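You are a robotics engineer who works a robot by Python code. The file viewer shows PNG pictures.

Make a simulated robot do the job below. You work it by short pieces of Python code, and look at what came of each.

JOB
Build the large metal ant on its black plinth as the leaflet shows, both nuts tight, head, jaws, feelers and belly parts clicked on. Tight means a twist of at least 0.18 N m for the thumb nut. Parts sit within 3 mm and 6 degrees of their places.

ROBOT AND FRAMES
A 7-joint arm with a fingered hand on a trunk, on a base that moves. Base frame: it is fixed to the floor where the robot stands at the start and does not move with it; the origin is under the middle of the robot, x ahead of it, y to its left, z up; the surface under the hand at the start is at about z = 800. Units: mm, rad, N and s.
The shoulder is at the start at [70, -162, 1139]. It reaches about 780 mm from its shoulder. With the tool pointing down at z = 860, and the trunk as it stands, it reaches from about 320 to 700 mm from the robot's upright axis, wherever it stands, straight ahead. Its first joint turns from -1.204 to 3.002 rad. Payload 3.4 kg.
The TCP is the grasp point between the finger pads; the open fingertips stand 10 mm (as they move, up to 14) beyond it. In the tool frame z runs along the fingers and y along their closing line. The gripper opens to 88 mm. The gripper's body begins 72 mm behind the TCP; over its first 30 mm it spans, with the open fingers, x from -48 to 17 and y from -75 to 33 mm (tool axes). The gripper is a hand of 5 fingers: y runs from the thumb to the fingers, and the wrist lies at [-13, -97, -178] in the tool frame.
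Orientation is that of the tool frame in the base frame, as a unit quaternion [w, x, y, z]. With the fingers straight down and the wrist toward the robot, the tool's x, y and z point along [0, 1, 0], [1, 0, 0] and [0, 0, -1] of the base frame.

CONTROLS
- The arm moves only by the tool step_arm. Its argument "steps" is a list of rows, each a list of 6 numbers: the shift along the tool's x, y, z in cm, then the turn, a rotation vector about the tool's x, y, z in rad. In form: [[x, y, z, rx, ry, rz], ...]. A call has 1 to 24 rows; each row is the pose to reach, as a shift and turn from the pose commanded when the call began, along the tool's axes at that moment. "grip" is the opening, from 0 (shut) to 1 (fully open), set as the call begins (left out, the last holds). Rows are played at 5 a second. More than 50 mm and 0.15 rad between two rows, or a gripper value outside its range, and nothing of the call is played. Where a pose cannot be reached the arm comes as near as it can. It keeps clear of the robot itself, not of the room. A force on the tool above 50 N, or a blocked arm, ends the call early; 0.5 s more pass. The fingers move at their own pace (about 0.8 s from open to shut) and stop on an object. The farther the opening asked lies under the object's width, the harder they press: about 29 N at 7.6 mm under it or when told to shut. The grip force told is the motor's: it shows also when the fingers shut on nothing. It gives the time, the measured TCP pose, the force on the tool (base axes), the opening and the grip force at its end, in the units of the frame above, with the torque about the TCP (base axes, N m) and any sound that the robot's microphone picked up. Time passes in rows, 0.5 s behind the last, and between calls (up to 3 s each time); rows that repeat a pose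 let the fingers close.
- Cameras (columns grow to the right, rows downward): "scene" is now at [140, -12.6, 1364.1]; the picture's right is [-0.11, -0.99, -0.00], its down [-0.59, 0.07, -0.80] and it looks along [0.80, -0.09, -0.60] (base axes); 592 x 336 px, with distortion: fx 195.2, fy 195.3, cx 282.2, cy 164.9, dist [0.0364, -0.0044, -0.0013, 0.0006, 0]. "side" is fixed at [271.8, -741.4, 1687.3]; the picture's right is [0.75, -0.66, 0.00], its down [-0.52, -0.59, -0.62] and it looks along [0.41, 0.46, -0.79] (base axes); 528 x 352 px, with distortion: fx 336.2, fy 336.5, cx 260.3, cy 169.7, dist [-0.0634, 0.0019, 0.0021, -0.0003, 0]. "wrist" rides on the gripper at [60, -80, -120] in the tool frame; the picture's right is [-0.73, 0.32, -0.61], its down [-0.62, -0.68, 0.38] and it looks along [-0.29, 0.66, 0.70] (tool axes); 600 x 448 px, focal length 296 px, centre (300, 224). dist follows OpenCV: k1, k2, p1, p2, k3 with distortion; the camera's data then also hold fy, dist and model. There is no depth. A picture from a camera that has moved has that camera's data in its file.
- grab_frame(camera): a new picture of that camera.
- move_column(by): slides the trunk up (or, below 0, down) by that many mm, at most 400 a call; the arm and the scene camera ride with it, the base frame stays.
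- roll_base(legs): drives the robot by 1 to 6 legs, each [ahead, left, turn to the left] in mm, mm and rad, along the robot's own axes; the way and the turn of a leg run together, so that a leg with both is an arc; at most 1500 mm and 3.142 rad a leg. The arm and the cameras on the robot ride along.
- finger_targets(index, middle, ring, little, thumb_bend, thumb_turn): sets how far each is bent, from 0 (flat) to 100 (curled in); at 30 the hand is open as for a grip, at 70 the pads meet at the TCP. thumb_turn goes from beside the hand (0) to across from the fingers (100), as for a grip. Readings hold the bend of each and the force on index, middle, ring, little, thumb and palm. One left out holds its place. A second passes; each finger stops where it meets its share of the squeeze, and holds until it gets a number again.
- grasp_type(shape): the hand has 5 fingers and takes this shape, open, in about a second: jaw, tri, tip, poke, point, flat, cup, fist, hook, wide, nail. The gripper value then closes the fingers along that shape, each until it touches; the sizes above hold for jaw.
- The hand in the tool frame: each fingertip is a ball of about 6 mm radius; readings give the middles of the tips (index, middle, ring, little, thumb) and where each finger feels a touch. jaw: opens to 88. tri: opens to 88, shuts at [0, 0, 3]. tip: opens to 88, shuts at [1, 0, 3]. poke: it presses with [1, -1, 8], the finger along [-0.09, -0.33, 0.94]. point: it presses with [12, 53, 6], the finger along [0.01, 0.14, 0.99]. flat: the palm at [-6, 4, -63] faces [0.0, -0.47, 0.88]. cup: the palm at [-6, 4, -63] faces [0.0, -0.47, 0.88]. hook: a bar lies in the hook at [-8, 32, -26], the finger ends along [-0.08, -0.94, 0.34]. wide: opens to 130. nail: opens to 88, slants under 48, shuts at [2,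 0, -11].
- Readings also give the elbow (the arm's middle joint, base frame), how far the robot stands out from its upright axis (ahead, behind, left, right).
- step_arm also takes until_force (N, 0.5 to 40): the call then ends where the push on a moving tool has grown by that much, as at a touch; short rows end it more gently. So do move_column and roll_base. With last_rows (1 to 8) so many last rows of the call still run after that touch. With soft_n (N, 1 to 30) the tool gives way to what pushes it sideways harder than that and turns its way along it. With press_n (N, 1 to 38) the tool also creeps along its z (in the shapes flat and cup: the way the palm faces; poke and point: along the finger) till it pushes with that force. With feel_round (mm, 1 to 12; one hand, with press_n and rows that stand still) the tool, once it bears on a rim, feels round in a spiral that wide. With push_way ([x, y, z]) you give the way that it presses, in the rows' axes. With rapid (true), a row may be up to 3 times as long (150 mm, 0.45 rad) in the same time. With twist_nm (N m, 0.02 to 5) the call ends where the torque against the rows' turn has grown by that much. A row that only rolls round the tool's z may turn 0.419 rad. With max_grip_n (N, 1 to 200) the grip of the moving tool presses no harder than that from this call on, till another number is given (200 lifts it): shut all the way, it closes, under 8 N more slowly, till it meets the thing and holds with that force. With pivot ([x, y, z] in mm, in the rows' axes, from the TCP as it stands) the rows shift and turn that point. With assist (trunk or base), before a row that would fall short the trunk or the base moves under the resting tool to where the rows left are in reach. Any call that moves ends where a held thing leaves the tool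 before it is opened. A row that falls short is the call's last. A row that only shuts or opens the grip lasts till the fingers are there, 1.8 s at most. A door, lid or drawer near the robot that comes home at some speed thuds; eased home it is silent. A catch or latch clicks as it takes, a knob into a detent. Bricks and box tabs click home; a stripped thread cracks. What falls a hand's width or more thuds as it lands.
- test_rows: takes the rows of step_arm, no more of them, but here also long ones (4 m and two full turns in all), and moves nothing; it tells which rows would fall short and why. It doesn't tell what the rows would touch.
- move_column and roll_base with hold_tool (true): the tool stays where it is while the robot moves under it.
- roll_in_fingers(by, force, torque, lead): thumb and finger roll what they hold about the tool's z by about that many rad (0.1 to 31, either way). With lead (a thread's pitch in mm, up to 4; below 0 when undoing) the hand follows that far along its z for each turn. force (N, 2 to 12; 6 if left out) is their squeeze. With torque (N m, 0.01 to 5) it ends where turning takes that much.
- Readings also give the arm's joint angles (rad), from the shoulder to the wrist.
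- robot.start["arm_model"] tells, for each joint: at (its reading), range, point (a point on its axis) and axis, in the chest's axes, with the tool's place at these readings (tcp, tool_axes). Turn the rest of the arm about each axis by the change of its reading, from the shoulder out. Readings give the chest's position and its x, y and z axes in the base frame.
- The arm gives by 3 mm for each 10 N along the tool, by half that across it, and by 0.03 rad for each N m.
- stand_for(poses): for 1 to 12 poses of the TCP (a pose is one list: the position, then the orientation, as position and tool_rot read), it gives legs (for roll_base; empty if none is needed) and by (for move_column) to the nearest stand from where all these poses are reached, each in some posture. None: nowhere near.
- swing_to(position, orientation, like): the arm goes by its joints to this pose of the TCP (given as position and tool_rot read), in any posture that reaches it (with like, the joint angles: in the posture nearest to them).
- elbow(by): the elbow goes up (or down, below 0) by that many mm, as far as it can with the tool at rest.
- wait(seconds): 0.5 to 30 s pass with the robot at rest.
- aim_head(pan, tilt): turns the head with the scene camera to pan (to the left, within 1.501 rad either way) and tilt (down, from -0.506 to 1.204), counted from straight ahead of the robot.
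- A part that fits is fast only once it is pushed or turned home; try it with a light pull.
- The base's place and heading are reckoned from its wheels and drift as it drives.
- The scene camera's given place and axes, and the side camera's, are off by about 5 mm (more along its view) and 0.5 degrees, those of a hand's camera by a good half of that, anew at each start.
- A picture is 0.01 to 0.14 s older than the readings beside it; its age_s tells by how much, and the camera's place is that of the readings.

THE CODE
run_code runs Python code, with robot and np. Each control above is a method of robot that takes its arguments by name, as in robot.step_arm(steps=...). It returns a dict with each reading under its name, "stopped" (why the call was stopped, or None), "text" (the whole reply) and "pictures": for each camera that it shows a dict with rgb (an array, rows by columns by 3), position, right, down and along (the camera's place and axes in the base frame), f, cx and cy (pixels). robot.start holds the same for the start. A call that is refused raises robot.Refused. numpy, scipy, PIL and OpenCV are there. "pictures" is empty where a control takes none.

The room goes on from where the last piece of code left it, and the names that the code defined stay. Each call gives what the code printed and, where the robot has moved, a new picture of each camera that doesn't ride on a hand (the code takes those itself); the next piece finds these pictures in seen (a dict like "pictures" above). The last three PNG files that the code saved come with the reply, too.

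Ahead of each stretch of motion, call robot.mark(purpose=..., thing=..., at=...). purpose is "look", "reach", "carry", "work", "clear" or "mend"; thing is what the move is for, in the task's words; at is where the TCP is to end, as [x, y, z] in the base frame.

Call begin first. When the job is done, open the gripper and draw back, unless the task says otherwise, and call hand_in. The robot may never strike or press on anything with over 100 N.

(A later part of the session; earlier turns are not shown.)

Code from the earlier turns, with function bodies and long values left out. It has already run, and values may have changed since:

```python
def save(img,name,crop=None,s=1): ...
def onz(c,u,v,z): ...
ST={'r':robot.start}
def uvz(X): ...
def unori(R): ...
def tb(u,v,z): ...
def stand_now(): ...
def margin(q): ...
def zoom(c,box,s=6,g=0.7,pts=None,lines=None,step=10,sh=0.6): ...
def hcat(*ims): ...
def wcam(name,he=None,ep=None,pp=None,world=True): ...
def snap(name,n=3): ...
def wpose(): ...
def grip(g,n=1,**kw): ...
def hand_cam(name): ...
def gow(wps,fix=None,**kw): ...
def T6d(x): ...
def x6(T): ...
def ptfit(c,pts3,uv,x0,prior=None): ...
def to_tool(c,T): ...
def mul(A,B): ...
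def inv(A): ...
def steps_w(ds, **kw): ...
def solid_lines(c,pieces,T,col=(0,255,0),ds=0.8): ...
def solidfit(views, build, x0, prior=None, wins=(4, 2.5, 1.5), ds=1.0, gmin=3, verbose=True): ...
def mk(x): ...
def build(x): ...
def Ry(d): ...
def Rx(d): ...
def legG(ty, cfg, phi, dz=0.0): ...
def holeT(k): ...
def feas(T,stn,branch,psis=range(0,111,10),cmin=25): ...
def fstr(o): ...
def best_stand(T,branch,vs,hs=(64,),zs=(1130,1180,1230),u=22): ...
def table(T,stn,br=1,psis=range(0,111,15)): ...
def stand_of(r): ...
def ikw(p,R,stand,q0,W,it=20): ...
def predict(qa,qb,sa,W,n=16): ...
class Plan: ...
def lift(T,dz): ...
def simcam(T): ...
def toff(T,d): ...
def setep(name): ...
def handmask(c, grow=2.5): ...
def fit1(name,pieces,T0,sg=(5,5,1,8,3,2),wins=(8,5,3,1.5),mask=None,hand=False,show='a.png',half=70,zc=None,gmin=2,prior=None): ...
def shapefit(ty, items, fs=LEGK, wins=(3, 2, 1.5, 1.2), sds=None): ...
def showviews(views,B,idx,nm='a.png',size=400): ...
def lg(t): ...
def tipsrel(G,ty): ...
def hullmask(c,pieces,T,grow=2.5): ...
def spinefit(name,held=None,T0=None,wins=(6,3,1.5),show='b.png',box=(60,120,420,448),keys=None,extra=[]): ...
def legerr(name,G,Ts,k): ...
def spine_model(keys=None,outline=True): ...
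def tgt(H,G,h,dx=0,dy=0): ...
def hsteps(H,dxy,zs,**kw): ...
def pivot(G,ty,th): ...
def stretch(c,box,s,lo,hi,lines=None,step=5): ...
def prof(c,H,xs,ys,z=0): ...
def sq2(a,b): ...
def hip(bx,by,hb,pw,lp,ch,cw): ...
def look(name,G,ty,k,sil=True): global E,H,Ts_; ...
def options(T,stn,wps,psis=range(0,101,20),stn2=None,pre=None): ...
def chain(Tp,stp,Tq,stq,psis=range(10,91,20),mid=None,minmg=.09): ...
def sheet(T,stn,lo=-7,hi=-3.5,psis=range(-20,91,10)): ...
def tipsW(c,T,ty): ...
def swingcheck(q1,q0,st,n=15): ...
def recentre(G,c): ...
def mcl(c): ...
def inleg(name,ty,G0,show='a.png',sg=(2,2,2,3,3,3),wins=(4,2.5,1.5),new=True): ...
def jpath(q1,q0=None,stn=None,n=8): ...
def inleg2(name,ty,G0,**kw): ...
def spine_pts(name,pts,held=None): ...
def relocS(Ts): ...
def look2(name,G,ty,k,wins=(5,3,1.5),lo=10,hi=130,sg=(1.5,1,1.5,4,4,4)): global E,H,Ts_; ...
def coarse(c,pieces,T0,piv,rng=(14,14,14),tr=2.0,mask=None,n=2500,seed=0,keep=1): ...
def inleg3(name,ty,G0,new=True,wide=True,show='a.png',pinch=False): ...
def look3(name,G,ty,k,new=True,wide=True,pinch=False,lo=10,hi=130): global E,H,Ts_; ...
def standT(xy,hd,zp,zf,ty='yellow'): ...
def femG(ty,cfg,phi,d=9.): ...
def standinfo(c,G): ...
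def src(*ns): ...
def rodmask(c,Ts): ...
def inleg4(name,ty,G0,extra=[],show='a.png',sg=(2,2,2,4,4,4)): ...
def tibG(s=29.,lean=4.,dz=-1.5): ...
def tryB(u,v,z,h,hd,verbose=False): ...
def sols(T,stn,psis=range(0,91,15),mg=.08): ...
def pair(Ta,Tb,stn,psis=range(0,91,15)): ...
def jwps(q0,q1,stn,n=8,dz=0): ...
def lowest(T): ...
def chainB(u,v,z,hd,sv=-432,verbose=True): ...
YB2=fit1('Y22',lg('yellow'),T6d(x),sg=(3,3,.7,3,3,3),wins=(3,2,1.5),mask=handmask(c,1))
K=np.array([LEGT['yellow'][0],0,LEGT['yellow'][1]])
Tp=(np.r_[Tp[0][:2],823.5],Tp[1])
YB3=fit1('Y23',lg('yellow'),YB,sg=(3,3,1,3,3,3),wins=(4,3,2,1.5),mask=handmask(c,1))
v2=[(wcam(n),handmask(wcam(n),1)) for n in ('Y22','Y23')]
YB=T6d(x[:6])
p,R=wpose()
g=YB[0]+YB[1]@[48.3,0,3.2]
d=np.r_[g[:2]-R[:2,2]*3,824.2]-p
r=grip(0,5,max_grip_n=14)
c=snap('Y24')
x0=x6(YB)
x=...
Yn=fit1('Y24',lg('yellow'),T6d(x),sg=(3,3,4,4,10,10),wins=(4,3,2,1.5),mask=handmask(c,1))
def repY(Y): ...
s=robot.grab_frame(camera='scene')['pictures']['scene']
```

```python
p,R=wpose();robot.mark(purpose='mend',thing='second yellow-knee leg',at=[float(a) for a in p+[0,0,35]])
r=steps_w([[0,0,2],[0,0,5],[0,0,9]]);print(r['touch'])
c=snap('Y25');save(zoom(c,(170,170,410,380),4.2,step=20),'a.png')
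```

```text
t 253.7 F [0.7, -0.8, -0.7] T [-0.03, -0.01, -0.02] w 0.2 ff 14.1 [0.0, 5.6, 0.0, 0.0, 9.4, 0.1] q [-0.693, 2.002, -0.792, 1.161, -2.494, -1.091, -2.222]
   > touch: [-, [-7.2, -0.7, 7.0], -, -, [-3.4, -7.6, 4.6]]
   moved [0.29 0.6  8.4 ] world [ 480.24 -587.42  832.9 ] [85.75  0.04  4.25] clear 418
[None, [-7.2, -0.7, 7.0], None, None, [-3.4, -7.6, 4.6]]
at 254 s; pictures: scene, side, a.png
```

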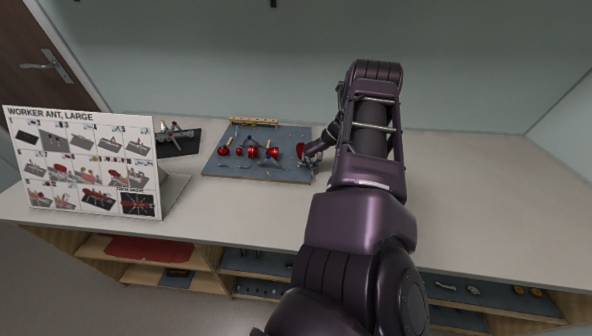

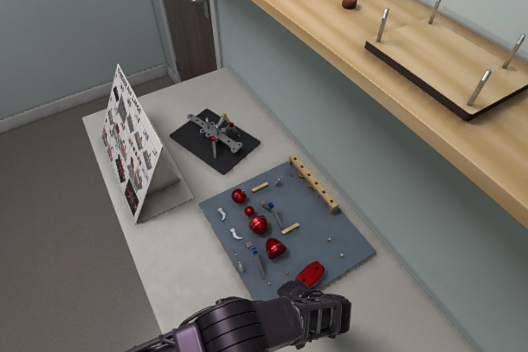

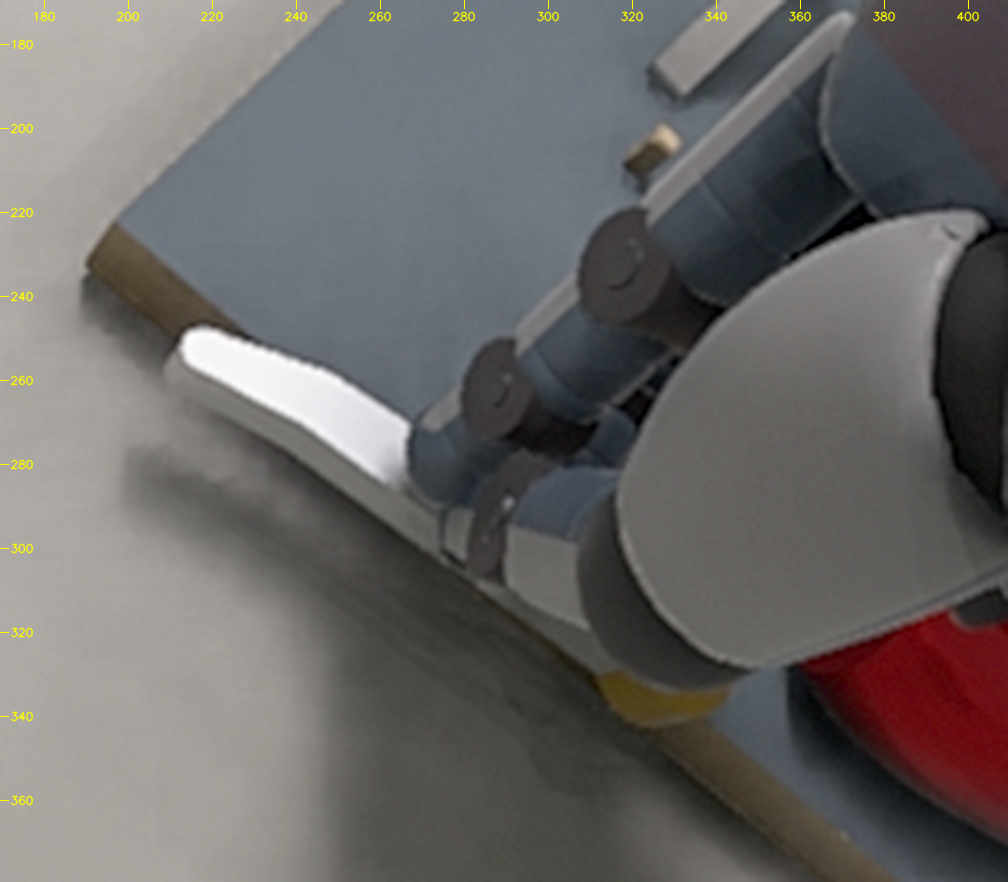

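```python
print(c['r']['fingertips'])
x0=x6(Yn)
x=ptfit(c,[(70,-4,-36.4),(60.1,-4,-23),(36.4+8.2*.7,0,29.6+8.2*.7)],np.array([(214,251),(243,263),(326,338)]),x0,lambda x:[(x[2]-823)/1,x[4]/15,(x[5]+90)/15,(x[3]-x0[3])/5])
Y5=fit1('Y25',lg('yellow'),T6d(x),sg=(3,3,1.5,4,10,10),wins=(4,3,2,1.5),mask=handmask(c,1));repY(Y5)
print([uvz(c['tp']+c['tR']@t).round(1) for t in np.array(c['r']['fingertips'])[[0,1,4]]])
print('wood peg',uvz(onz(c,321,210,814)),'blue foot',uvz(onz(c,329,192,814)))
```

```text
[[7.3, -4.8, 1.1], [-7.2, 2.6, 2.1], [-20.6, -3.8, -55.0], [-31.4, -3.9, -59.1], [-1.3, -7.0, 1.5]]
ptfit [ 509.69 -548.09  822.99 -122.96    6.99  -81.44] rms 0.05309831264872755
solidfit n [125] median 0.19 
  x [ 507.87 -549.01  823.26 -121.64    4.1   -83.78] 
  sd [0.7  0.78 1.35 0.94 1.03 1.88]
hip [ 601.  -445.2  823.3] knee [ 615.4 -489.9  823.9] foot [ 542.3 -497.2  814.3] grip [ 586.7 -491.3  820.2]
[array([ 574.2, -493.6,  832.3]), array([ 587.6, -484.7,  830.3]), array([ 582.9, -494.9,  831.3])]
wood peg [ 580.72 -412.44  814.  ] blue foot [ 578.54 -390.35  814.  ]
at 254 s; pictures: a.png
```

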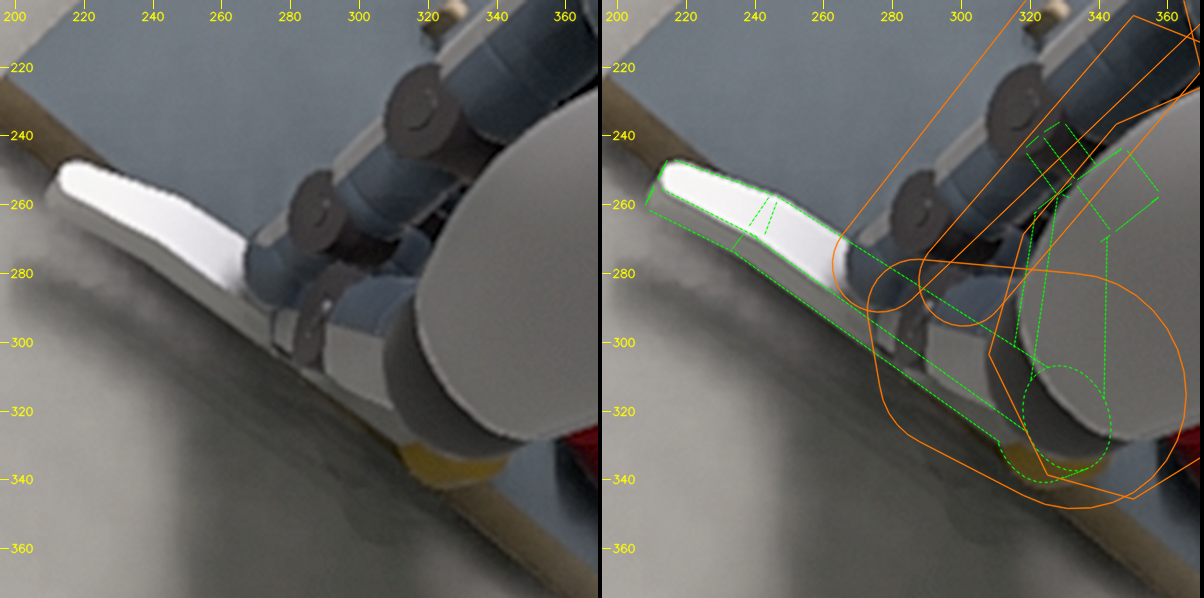

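```python
r=steps_w([[0,0,2],[0,0,4.5],[0,0,7]]);print(r['touch'])
c=snap('Y26');save(zoom(c,(170,170,410,380),4.2,step=20),'a.png');print(c['r']['fingertips'])
```

```text
t 254.5 F [-0.3, 0.4, -0.1] T [0.0, -0.02, 0.0] w 0.2 ff 14.1 [0.0, 5.3, 0.0, 0.0, 9.8, 0.0] q [-0.668, 2.019, -0.824, 1.175, -2.489, -1.101, -2.222]
   > touch: [-, [-6.5, 2.1, 7.9], -, -, [-2.8, -6.0, 5.2]]
   moved [-0.4  -0.11  6.9 ] world [ 479.84 -587.52  839.8 ] [85.75  0.04  4.25] clear 417
[None, [-6.5, 2.1, 7.9], None, None, [-2.8, -6.0, 5.2]]
[[7.3, -4.8, 1.1], [-7.7, 3.9, 2.7], [-20.6, -3.8, -55.0], [-31.4, -3.9, -59.1], [-2.5, -5.9, 0.2]]
at 255 s; pictures: scene, side, a.png
```

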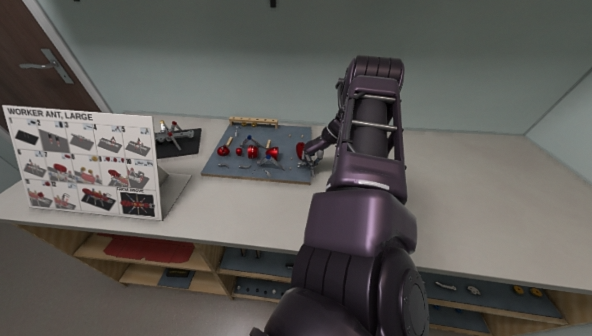

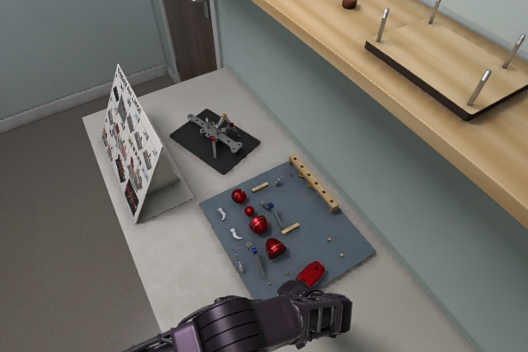

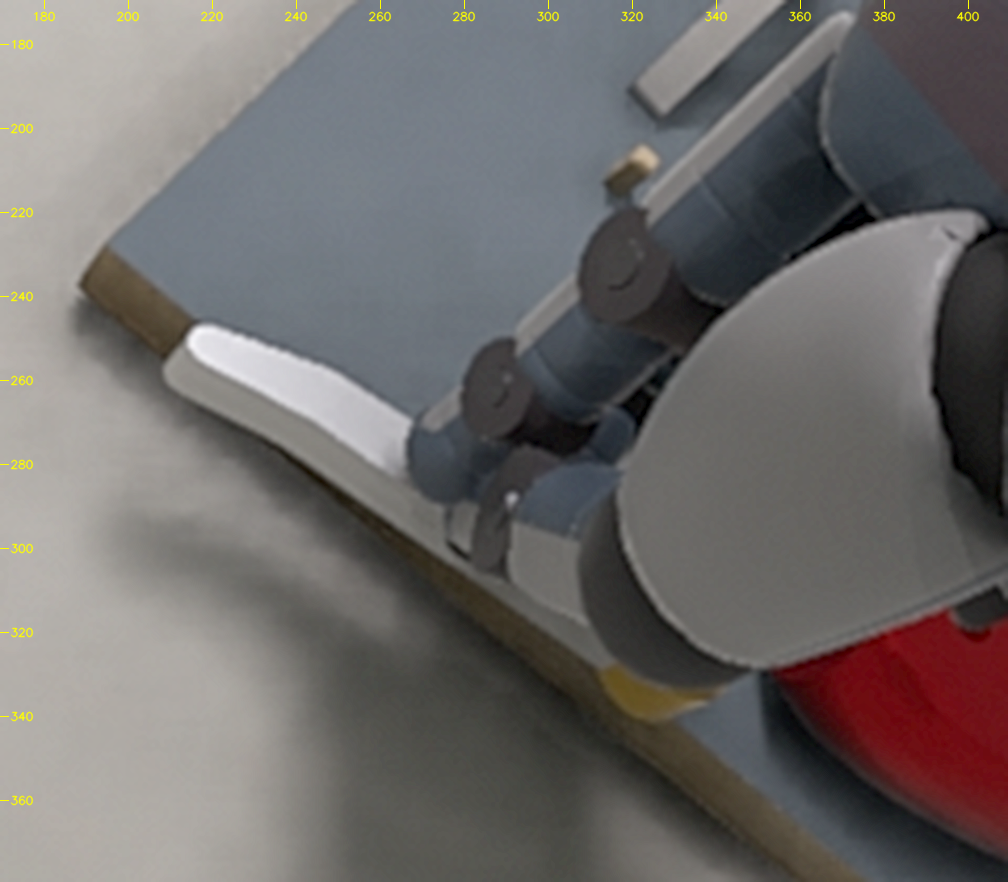

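```python
ev=tb(0,1,0)-tb(0,0,0);eu=tb(1,0,0)-tb(0,0,0);ez=np.array([0,0,1.])
p,R=wpose();robot.mark(purpose='mend',thing='second yellow-knee leg',at=[float(a) for a in p+ev*18-ez*8])
r=steps_w([ev*3+ez*.5,ev*8+ez,ev*14+ez*.5,ev*18-ez*2,ev*18-ez*5.5,ev*18-ez*8]);print(r['touch'])
c=snap('Y27');save(zoom(c,(170,170,410,380),4.2,step=20),'a.png');print(c['r']['fingertips'])
```

```text
t 256.4 F [0.9, -0.6, 0.4] T [-0.03, -0.04, 0.0] w 0.2 ff 14.0 [0.0, 0.0, 0.0, 0.0, 0.1, 0.0] q [-0.719, 2.023, -0.738, 1.185, -2.498, -1.056, -2.197]
   > stopped in row 6: the held thing left the tool; the commanded pose is now the measured one
   moved [ 3.73 16.86 -7.4 ] world [ 483.57 -570.66  832.4 ] [85.76 -0.08  4.24] clear 401
Traceback (most recent call last):
  File "code224", line 3, in <module>
    r=steps_w([ev*3+ez*.5,ev*8+ez,ev*14+ez*.5,ev*18-ez*2,ev*18-ez*5.5,ev*18-ez*8]);print(r['touch'])
                                                                                         ~^^^^^^^^^
KeyError: 'touch'
at 256 s; pictures: scene, side
```

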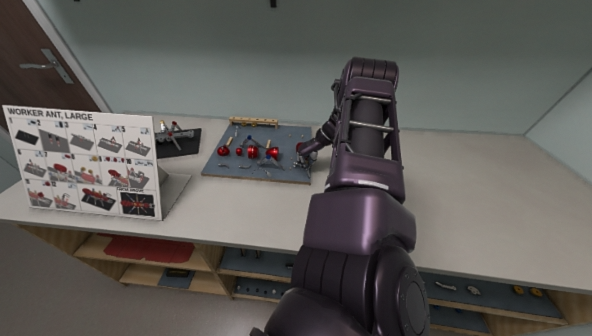

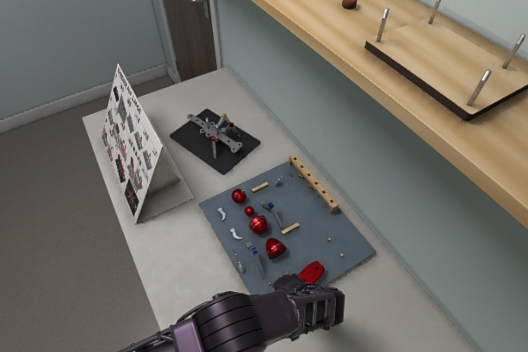

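```python
c=snap('Y27');save(zoom(c,(170,170,410,380),4.2,step=20),'a.png');print(c['r']['fingertips'])
```

```text
[[7.5, -1.6, 2.1], [-6.3, 1.8, 2.4], [-20.6, -3.8, -55.0], [-31.4, -3.9, -59.1], [-1.3, -4.0, -0.4]]
at 256 s; pictures: a.png
```

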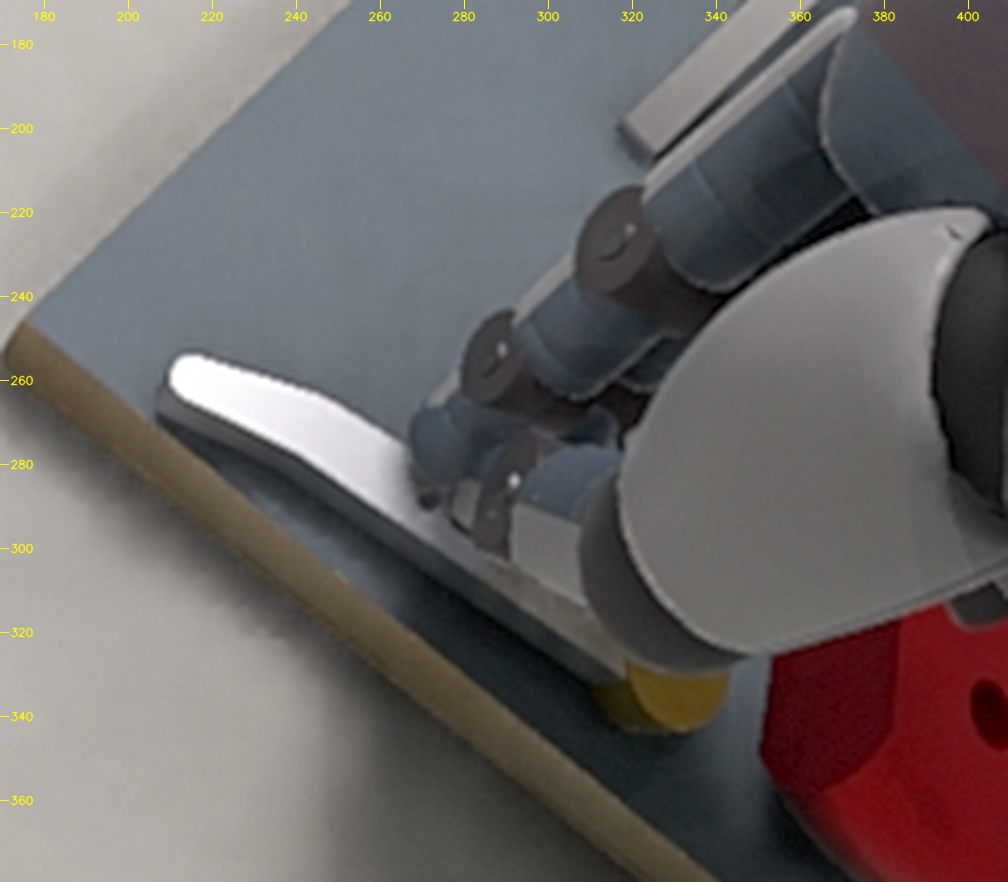

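```python
GT=tibG(29,0,0)
Y0=(Y5[0]+ev*17,Y5[1]);x0=x6(Y0)
x=ptfit(c,[(70,-4,-36.4),(60.1,-4,-23),(36.4,-4.6,29.6)],np.array([(212,259),(243,270),(330,332)]),x0,lambda x:[(x[2]-822)/.5,(x[4]-4)/1,(x[5]+90)/2,(x[3]-x0[3])/5])
Y7=fit1('Y27',lg('yellow'),T6d(x),sg=(3,3,.5,4,1,2),wins=(4,3,2,1.5),mask=handmask(c,1),show=None);repY(Y7)
Tp=mul(T6d(np.r_[Y7[0],x6(Y7)[3],0,-90]),GT);Rp=Tp[1]@Rx(-2);print(unori(Rp),Rp[:,1])
robot.mark(purpose='reach',thing='second yellow-knee leg',at=[float(a) for a in np.r_[Tp[0][:2],823]])
r=gow([(np.r_[Tp[0][:2],840],Rp)],grip=0.3,v=4,hold=1)
c=snap('Y28');Y8=fit1('Y28',lg('yellow'),Y7,sg=(3,3,.5,4,1,2),wins=(4,3,2,1.5),mask=handmask(c,1));repY(Y8);print(c['r']['fingertips'])
```

```text
ptfit [ 512.28 -536.74  822.31 -121.17    3.49  -87.3 ] rms 0.7160952740640452
solidfit n [139] median 0.61 
  x [ 511.43 -536.01  822.57 -120.71    2.81  -86.07] 
  sd [0.55 0.38 0.46 0.61 0.69 1.26]
hip [ 602.1 -431.7  822.6] knee [ 617.3 -476.1  822.8] foot [ 544.1 -484.9  816.6] grip [ 588.5 -478.2  820.4]
[83.53  2.   -0.  ] [0.11 0.99 0.03]
t 258.1 F [-0.1, 0.2, -0.4] T [-0.01, 0.04, 0.01] w 26.8 ff 0.1 [0.0, 0.0, 0.1, 0.1, 0.0, 0.0] q [-0.588, 2.016, -0.85, 1.237, -2.433, -1.009, -2.285]
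   world [ 489.39 -578.27  842.  ] [83.23  2.29  0.15] err [-0.07  0.94  2.  ] psi 5 clear 411
solidfit n [171] median 0.57 
  x [ 514.62 -539.56  822.78 -125.28    2.52  -87.04] 
  sd [0.46 0.42 0.42 0.5  0.71 0.9 ]
hip [ 605.8 -434.6  822.8] knee [ 617.6 -480.1  822.7] foot [ 543.7 -483.   817.8] grip [ 588.7 -479.9  820.8]
[[7.7, 18.8, 4.3], [-8.0, 18.8, 3.6], [-20.9, -5.8, -46.0], [-29.3, -7.5, -52.4], [0.3, -19.8, 2.5]]
at 258 s; pictures: scene, side, a.png
```

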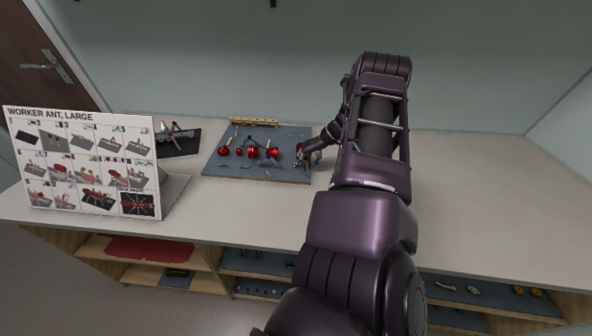

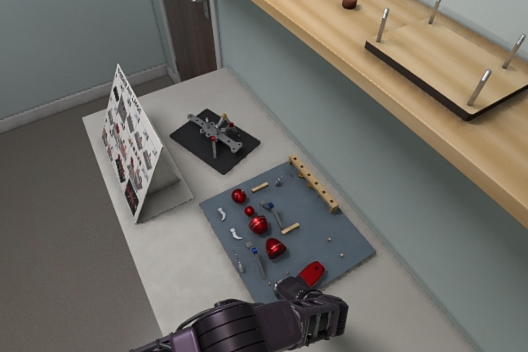

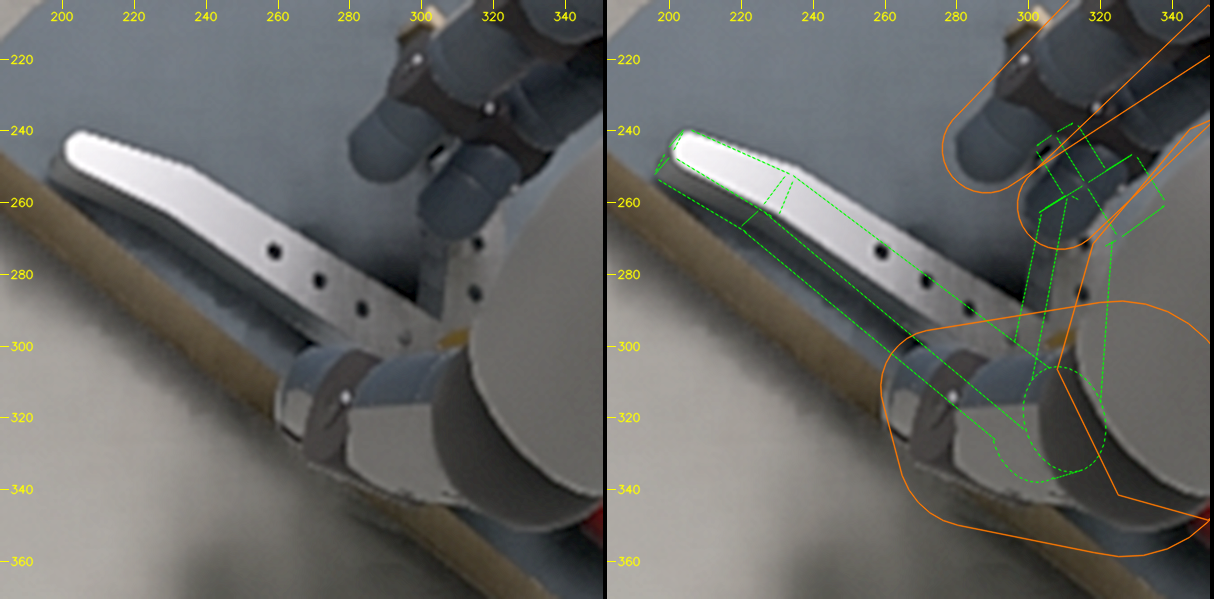

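```python
def onleg(c,T,px,y=-4.03):
    d=c['M']@np.array([(px[0]-300)/296.3,(px[1]-224)/296.3,1]);o=T[1].T@(c['position']-T[0]);d=T[1].T@d;return o+d*(y-o[1])/d[1]
c22=wcam('Y22');HL=[onleg(c22,YB2,p_) for p_ in ((238,280.3),(248.3,287.2),(258.6,294.1),(289.8,279.8),(288,291.5))];print(np.round(HL,1))
pts=HL+[(70,-4,-36.4)];uv=np.array([(259,273.5),(271.7,281.5),(283.5,289.4),(315.8,271.5),(314.8,285.2),(202,244.5)])
x=ptfit(c,pts,uv,x6(Y7),lambda x:[(x[2]-822.5)/2,(x[4]-3)/3,(x[5]+90)/3])
Y8=fit1('Y28',lg('yellow'),T6d(x),sg=(1,1,1,1,2,2),wins=(2,1.5),mask=handmask(c,1));repY(Y8)
```

```text
[[52.5 -4.  -6.3]
 [49.1 -4.   1.6]
 [45.6 -4.   9.5]
 [17.9 -4.  14.3]
 [25.  -4.  20.4]]
ptfit [ 510.89 -532.06  823.37 -119.13    4.31  -86.61] rms 0.15553628576772047
solidfit n [199] median 0.20 
  x [ 510.94 -531.93  824.92 -119.22    6.32  -87.71] 
  sd [0.42 0.34 0.6  0.39 0.72 0.83]
hip [ 600.8 -427.8  824.9] knee [ 617.3 -471.7  822.1] foot [ 544.3 -482.1  815.8] grip [ 588.6 -474.4  819.7]
at 258 s; pictures: a.png
```

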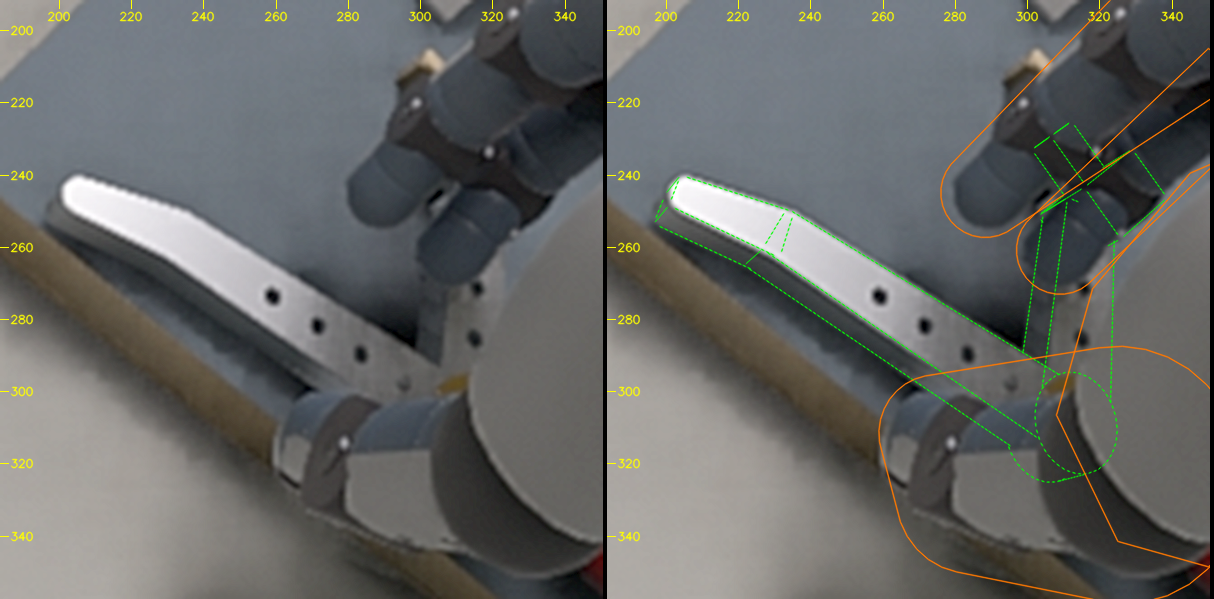

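```python
Y8=(Y8[0]+[0,0,-0.8],Y8[1]);g=Y8[0]+Y8[1]@[48.3,0,3.2];p,R=wpose();d=np.r_[g[:2]+ev[:2]*0.8,821.0]-p;print(d)
r=steps_w([d*[.6,.6,.15],d*[1,1,.35],d*[1,1,.6],d*[1,1,.8],d*[1,1,.9],d],until_force=7,grip=0.23);print(r['fingertips'])
c=snap('Y29');save(zoom(c,(170,170,410,380),4.2,step=20,lines=solid_lines(c,lg('yellow'),Y8)),'a.png')
```

```text
[  1.04   3.66 -21.  ]
t 260.1 F [0.6, -0.8, 0.8] T [0.03, -0.01, 0.02] w 21.4 ff 0.1 [0.7, 0.3, 0.0, 0.0, 0.0, 0.0] q [-0.648, 1.976, -0.766, 1.206, -2.459, -0.983, -2.272]
   > touch: [[11.0, 16.3, 9.7], -, -, -, -]
   > stopped in row 6: the force on the tool changed by as much as was asked; the commanded pose now lies on the row's line, as far along as the tool got
   moved [  1.63   4.33 -17.5 ] world [ 491.02 -573.94  824.5 ] [83.23  2.17  0.15] clear 411
[[7.1, 16.4, 2.5], [-7.3, 16.7, 2.2], [-20.9, -5.8, -46.0], [-29.3, -7.5, -52.4], [-0.1, -18.0, 2.0]]
at 260 s; pictures: scene, side, a.png
```

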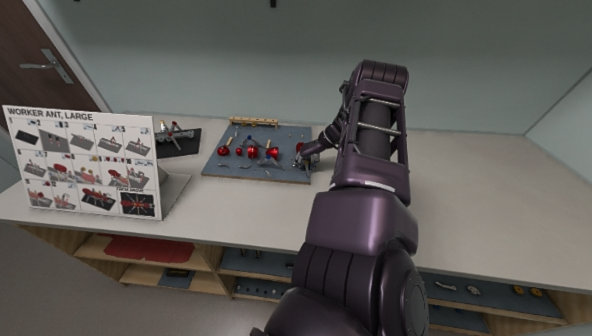

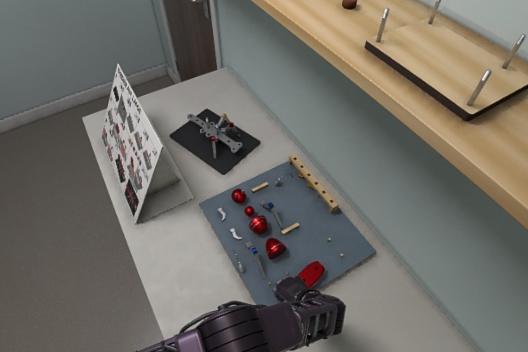

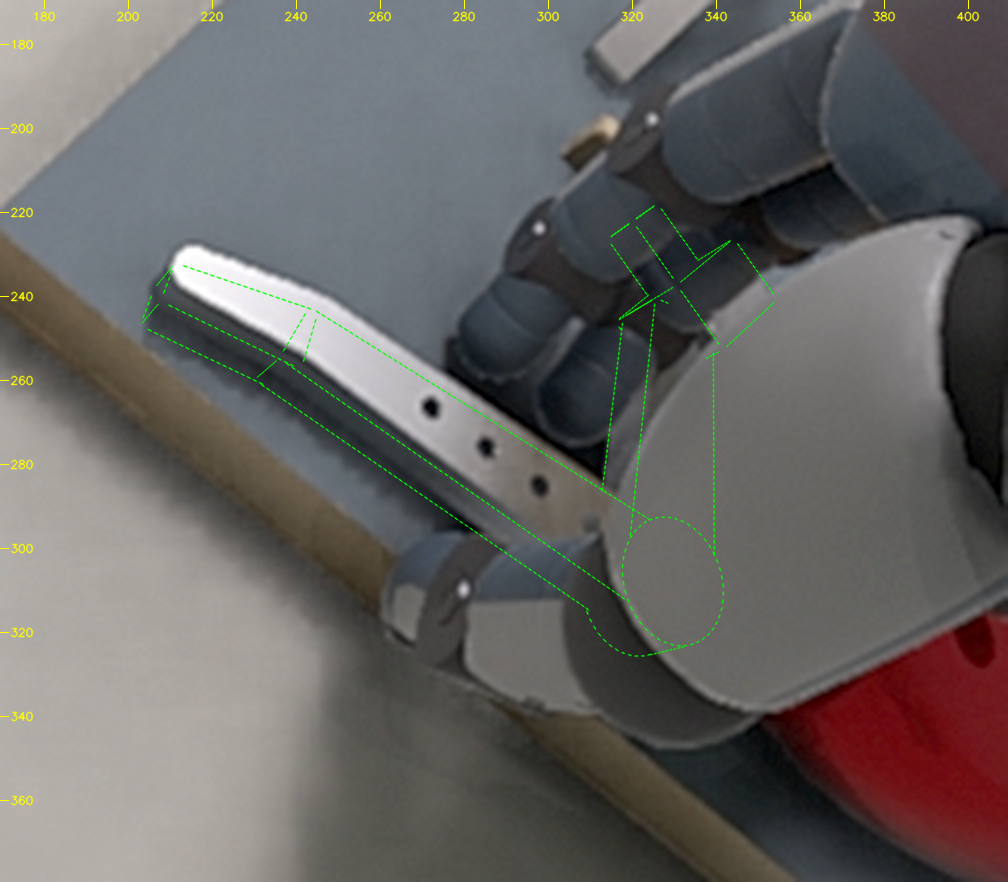

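```python
r=steps_w([[0,0,-2.0],[0,0,-2.0]]);print(r['fingertips'])
r=grip(0,4,max_grip_n=14)
c=snap('Y30');save(zoom(c,(170,170,410,380),4.2,step=20),'a.png')
```

```text
t 260.7 F [1.7, 0.9, 5.6] T [0.11, -0.02, -0.06] w 21.3 ff 0.0 [4.1, 1.3, 0.0, 0.0, 0.4, 0.0] q [-0.644, 1.972, -0.766, 1.208, -2.457, -0.981, -2.276]
   > touch: [[9.5, 16.3, 9.9], [-11.8, 13.8, 9.6], -, -, [0.5, -14.3, 7.9]]
   moved [-1.42  1.38 -1.6 ] world [ 489.6  -572.57  822.9 ] [83.35  2.4   0.16] clear 410
[[7.1, 16.4, 2.5], [-7.3, 16.7, 2.2], [-20.9, -5.8, -46.0], [-29.3, -7.5, -52.4], [0.4, -17.3, 1.5]]
t 262.1 F [-0.7, -1.2, 4.0] T [0.0, -0.02, 0.0] w 5.8 ff 14.2 [5.0, 3.7, 0.0, 0.0, 8.3, 0.1] q [-0.644, 1.972, -0.768, 1.208, -2.459, -0.981, -2.276]
   > mean force: [0.91, 0.94, 6.94]
   > touch: [[5.3, 3.5, 7.3], [-8.0, 1.5, 3.7], -, -, [-1.3, -10.8, 5.3]]
   tips [[6.7, 3.8, 2.9], [-7.8, 3.5, 3.9], [-20.6, -5.6, -47.1], [-31.3, -7.0, -53.0], [-0.2, -13.8, 2.5]]
at 262 s; pictures: scene, side, a.png
```

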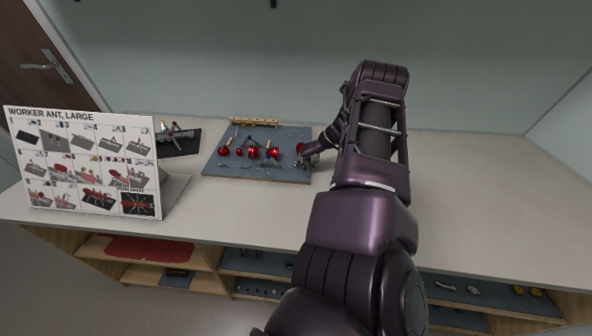

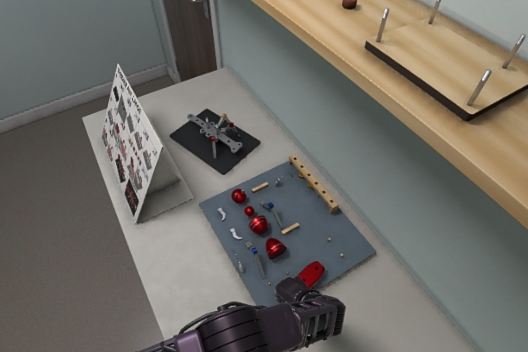

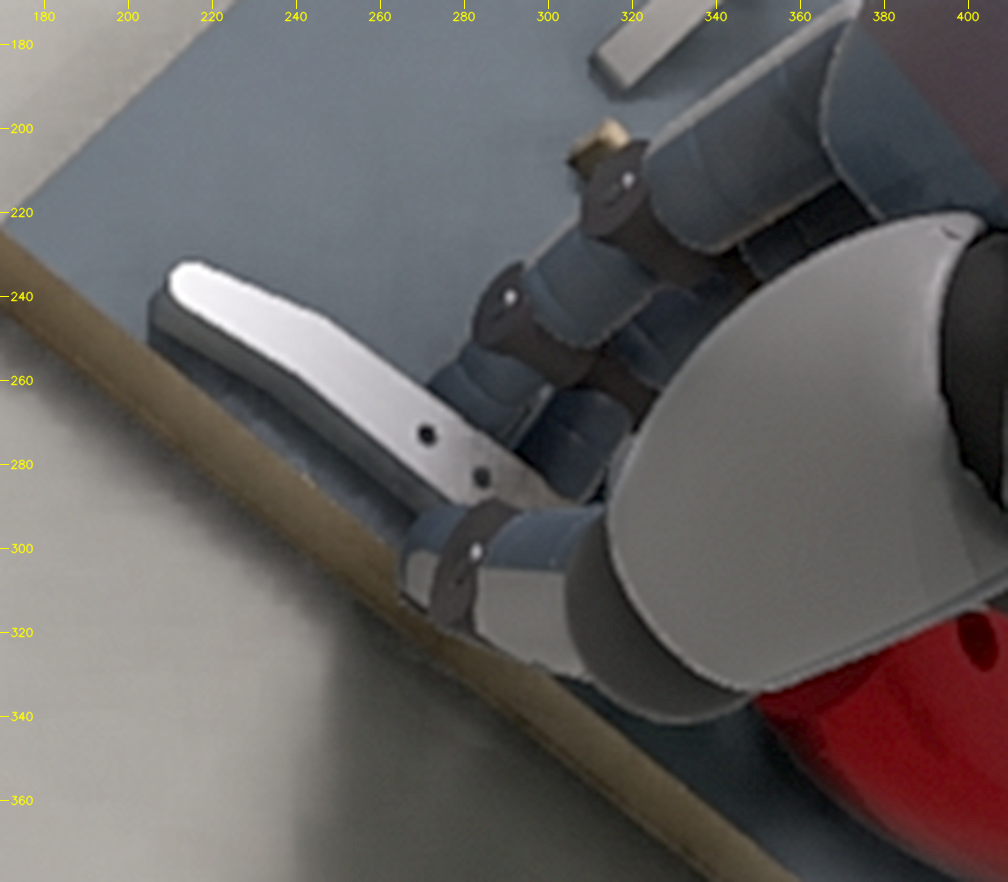

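```python
p,R=wpose();robot.mark(purpose='carry',thing='second yellow-knee leg',at=[float(a) for a in tb(549,-455,846)])
r=steps_w([[0,0,1.5],[0,0,4],[0,0,9],[0,0,16]]);print(r['fingertips'])
c=snap('Y31');h=hand_cam('Y31')
G0=recentre(to_tool(wcam('Y30'),Y8),c) if False else to_tool(wcam('Y30'),(Y8[0]-ev*2,Y8[1]))
save(zoom(c,(170,170,410,380),4.2,step=20,lines=solid_lines(h,lg('yellow'),G0)),'a.png')
```

```text
t 263.4 F [-0.5, -0.3, -0.6] T [0.01, -0.02, -0.05] w 3.5 ff 13.6 [6.3, 6.3, 0.0, 0.0, 12.7, 0.0] q [-0.595, 2.016, -0.831, 1.243, -2.442, -0.993, -2.276]
   > touch: [[5.4, 0.9, 2.2], [-8.1, 0.9, 3.0], -, -, [0.0, -8.3, 1.8]]
   moved [-0.81  0.69 15.  ] world [ 489.13 -574.37  838.9 ] [83.35  2.06  0.14] clear 407
[[5.7, 5.1, 2.5], [-8.2, 3.6, 3.0], [-20.9, -5.7, -53.5], [-30.4, -5.4, -57.6], [0.0, -11.8, 1.3]]
at 263 s; pictures: scene, side, a.png
```

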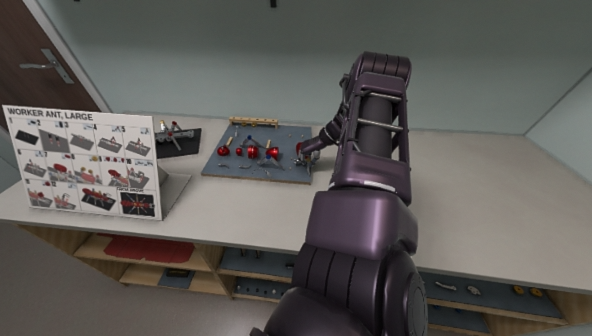

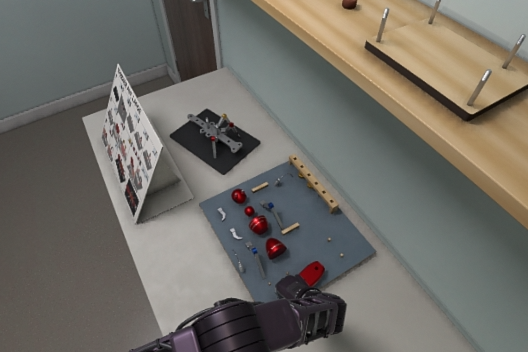

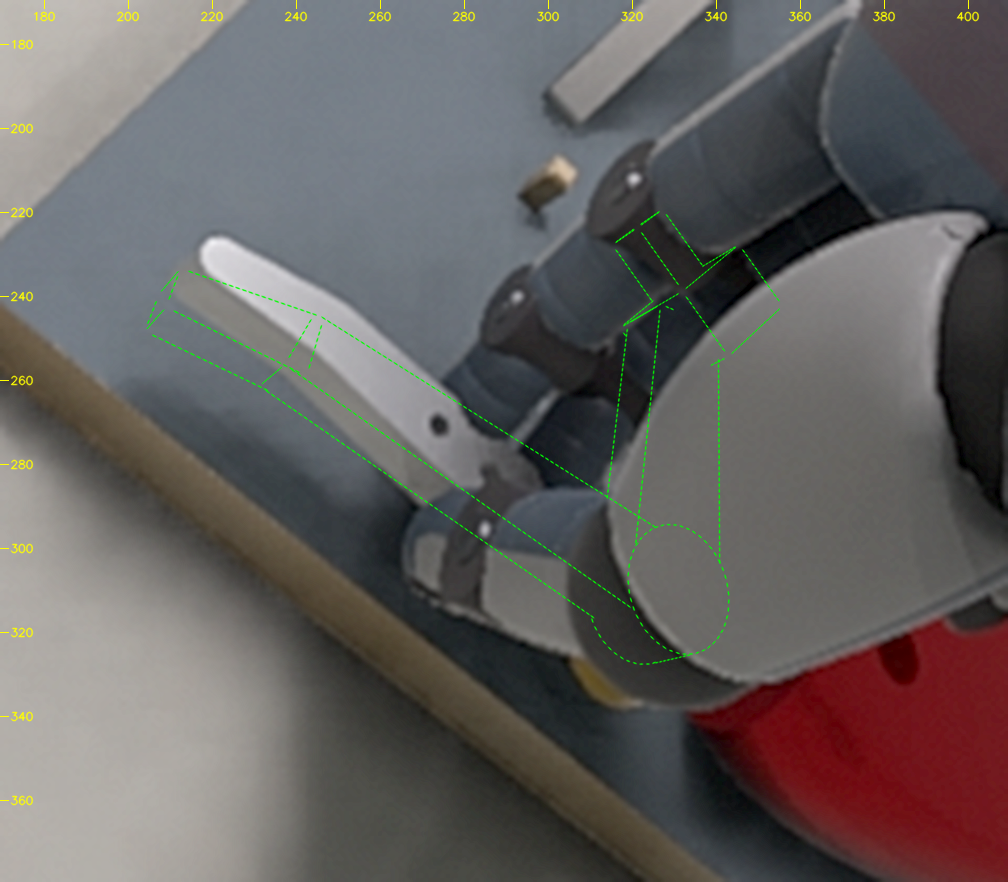

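```python
Lw=mul((c['tp'],c['tR']),G0);x0=x6(Lw)
x=ptfit(c,[(70,-4,-36.4),(70,4,-36.4),HL[0],(60.1+3.4,-4,-23+1.5),(60.1-3.4,-4,-23-1.5)],np.array([(219.5,228.5),(212.5,235.5),(274,270.5),(244,250),(250,241)]),x0,lambda x:np.r_[(T6d(x)[0]+T6d(x)[1]@[48.3,0,3.2]-(c['tp']+c['tR']@[-0.6,-3.7,3]))/[2,2,1.5],(x[3:]-x0[3:])/30])
Y9=fit1('Y31',lg('yellow'),T6d(x),sg=(3,3,3,6,6,6),wins=(3,2,1.5),mask=handmask(c,1));repY(Y9);G=to_tool(c,Y9);print(x6(G),G[1].round(2),G[0]+G[1]@[48.3,0,3.2])
s=robot.grab_frame(camera='scene')['pictures']['scene'];s2=robot.grab_frame(camera='side')['pictures']['side']
save(hcat(zoom(s,(275,130,345,195),10),zoom(s2,(250,260,320,325),10)),'b.png')
```

```text
ptfit [ 517.53 -538.75  831.31 -129.44   -2.47  -84.5 ] rms 0.5420457143546052
solidfit n [120] median 0.14 
  x [ 516.13 -537.85  834.29 -127.46    0.64  -88.46] 
  sd [1.07 1.43 1.99 1.47 1.2  2.04]
hip [ 607.  -432.7  834.3] knee [ 617.  -478.5  834.7] foot [ 543.  -478.8  832.5] grip [ 588.1 -477.2  833.8]
[-22.61  39.22   5.97 -59.18   1.05  92.71] [[ 0.51 -0.03 -0.86]
 [-0.86 -0.04 -0.51]
 [-0.02  1.   -0.05]] [-0.61 -3.89  4.93]
at 263 s; pictures: a.png, b.png
```

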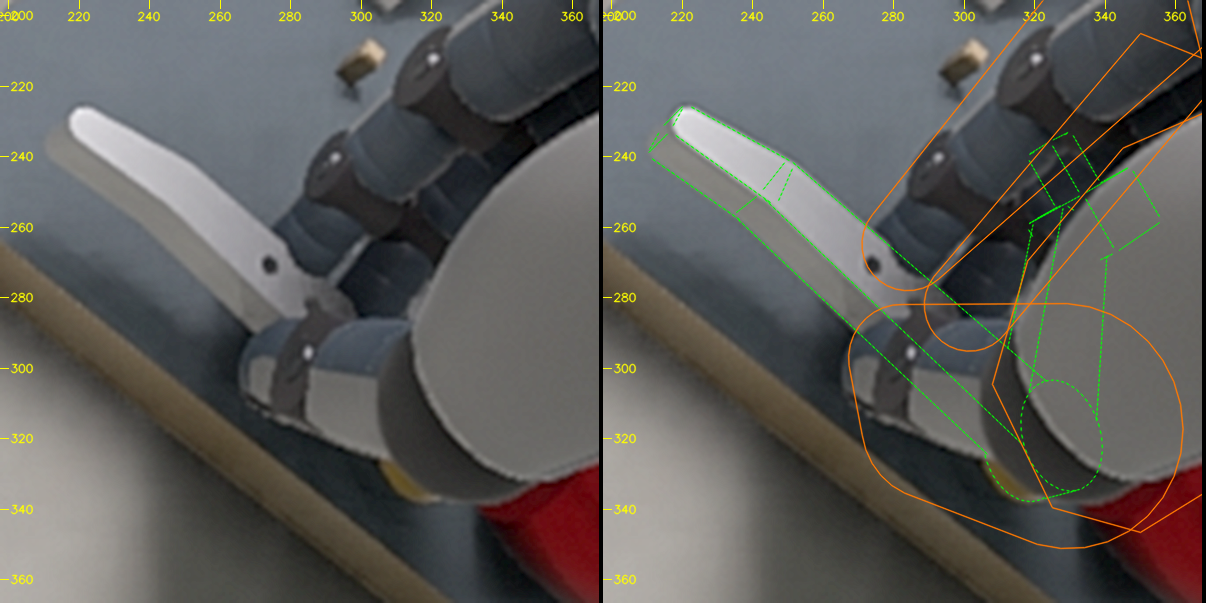

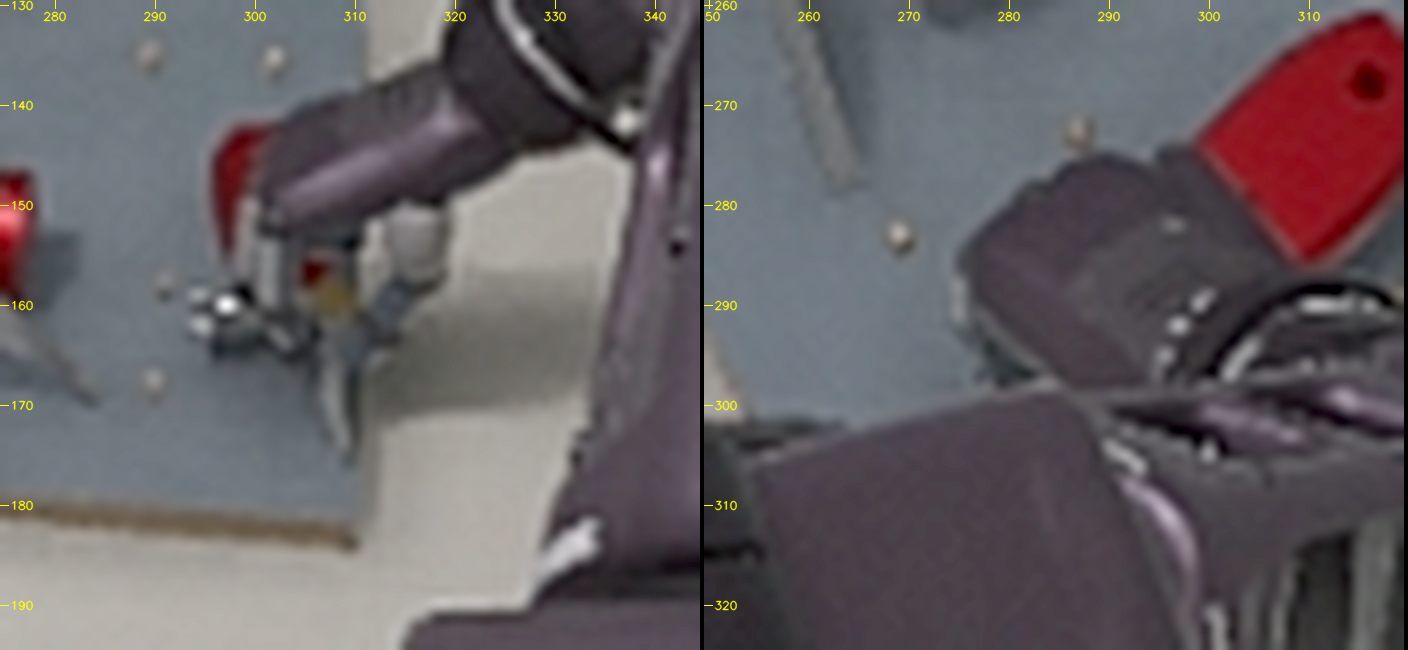

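```python
q0=np.array(ST['r']['joint angles']);p,R=wpose()
def legpts(T,G,ty='yellow'):
    L=mul(T,G);return np.vstack([p_['V'] for p_ in lg(ty)])@L[1].T+L[0]
def planB(hd,v=True,h=45):
    S,t=standT(tb(545,-396,0)[:2],hd-10.7,814.5,814.5);Tq=mul(S,inv(G));Th=(Tq[0]+[0,0,h],Tq[1])
    P=Plan(q0,stand_now());W0=[(p+[0,0,55],R)];P.go(W0,quiet=True)
    B=[q for ps,q in sols(Th,P.stn,range(0,46,15)) if q[5]<0 and q[4]+q[6]>-2.5 and q[2]<0]
    qb=max(B,key=margin);W=jwps(P.q,qb,P.stn)
    if v:
        for w in W: X=legpts(w,G);print('   ',uvz(w[0]).round(),w[1][:,2].round(2),w[1][:,1].round(2),lowest(w),X[:,2].min().round())
    P=Plan(q0,stand_now()).go(W0+W+[Tq]);print(hd,lowest(Tq));return W0+W,Tq,S
for hd in (-70,-75,-80): planB(hd,False)
W,Tq,SB=planB(-74)
```

```text
go       ok clr 357 mg 0.32 |q6| 0.86 [-0.11  1.9  -1.13  2.08 -0.87 -0.88  0.44] psi 20 clr 362 [ 553. -434.  843.] [103. -51. -85.]
-70 810
go       ok clr 351 mg 0.31 |q6| 0.89 [-0.06  1.87 -1.14  2.13 -0.71 -0.91  0.32] psi 24 clr 357 [ 550. -434.  843.] [ 98. -51. -85.]
-75 810
go       ok clr 345 mg 0.26 |q6| 0.93 [-0.02  1.84 -1.13  2.17 -0.57 -0.97  0.22] psi 29 clr 353 [ 547. -435.  843.] [ 93. -51. -85.]
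-80 810
    [ 564. -437.  900.] [-0.21  0.29 -0.93] [0.53 0.84 0.14] 923 878.0
    [ 551. -404.  914.] [-0.32  0.6  -0.73] [0.84 0.54 0.07] 931 882.0
    [ 550. -381.  931.] [-0.28  0.86 -0.44] [ 0.96  0.23 -0.16] 914 886.0
    [ 558. -370.  944.] [-0.07  0.99 -0.11] [ 0.88  0.01 -0.48] 899 891.0
    [ 569. -373.  948.] [0.25 0.96 0.14] [ 0.62 -0.05 -0.78] 889 894.0
    [ 576. -388.  939.] [0.61 0.75 0.25] [ 0.3   0.08 -0.95] 885 889.0
    [ 572. -410.  917.] [0.88 0.44 0.18] [ 0.03  0.33 -0.94] 869 877.0
    [ 551. -434.  888.] [ 0.99  0.09 -0.05] [-0.1   0.62 -0.78] 855 859.0
go       ok clr 352 mg 0.32 |q6| 0.88 [-0.07  1.88 -1.14  2.12 -0.74 -0.9   0.34] psi 24 clr 358 [ 551. -434.  843.] [ 99. -51. -85.]
-74 810
at 263 s; pictures: none, as the robot has not moved
```

```python
W2=[(w[0]+[0,0,8],w[1]) for w in W[:-1]]+[W[-1],(Tq[0]+[0,0,25],Tq[1])]
r=gow(W2,v=30,w=0.13)
c=snap('Y32');h=hand_cam('Y32');print(c['r']['fingertips'])
save(zoom(c,(100,100,440,400),3,step=20,lines=solid_lines(h,lg('yellow'),G)),'a.png')
s=robot.grab_frame(camera='scene')['pictures']['scene'];s2=robot.grab_frame(camera='side')['pictures']['side']
save(hcat(zoom(s,(265,130,335,195),10),zoom(s2,(215,255,295,325),9)),'b.png')
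```

```text
t 272.3 F [-0.2, -0.1, -0.3] T [-0.02, -0.03, 0.0] w 3.6 ff 13.5 [5.8, 7.7, 0.0, 0.0, 13.1, 0.0] q [-0.007, 1.957, -1.176, 2.19, -0.731, -0.894, 0.342]
   > touch: [[6.3, -0.1, 3.6], [-8.1, 0.8, 3.4], -, -, [-0.8, -8.1, 2.5]]
   world [ 461.6  -529.01  867.  ] [ 98.94 -51.06 -85.8 ] err [ 1.14 -0.16 -0.81] psi 24 clear 353
[[6.4, 3.3, 2.8], [-7.9, 3.8, 3.0], [-21.3, -4.6, -55.5], [-31.3, -4.8, -58.8], [-0.4, -12.1, 1.4]]
at 272 s; pictures: scene, side, a.png, b.png
```

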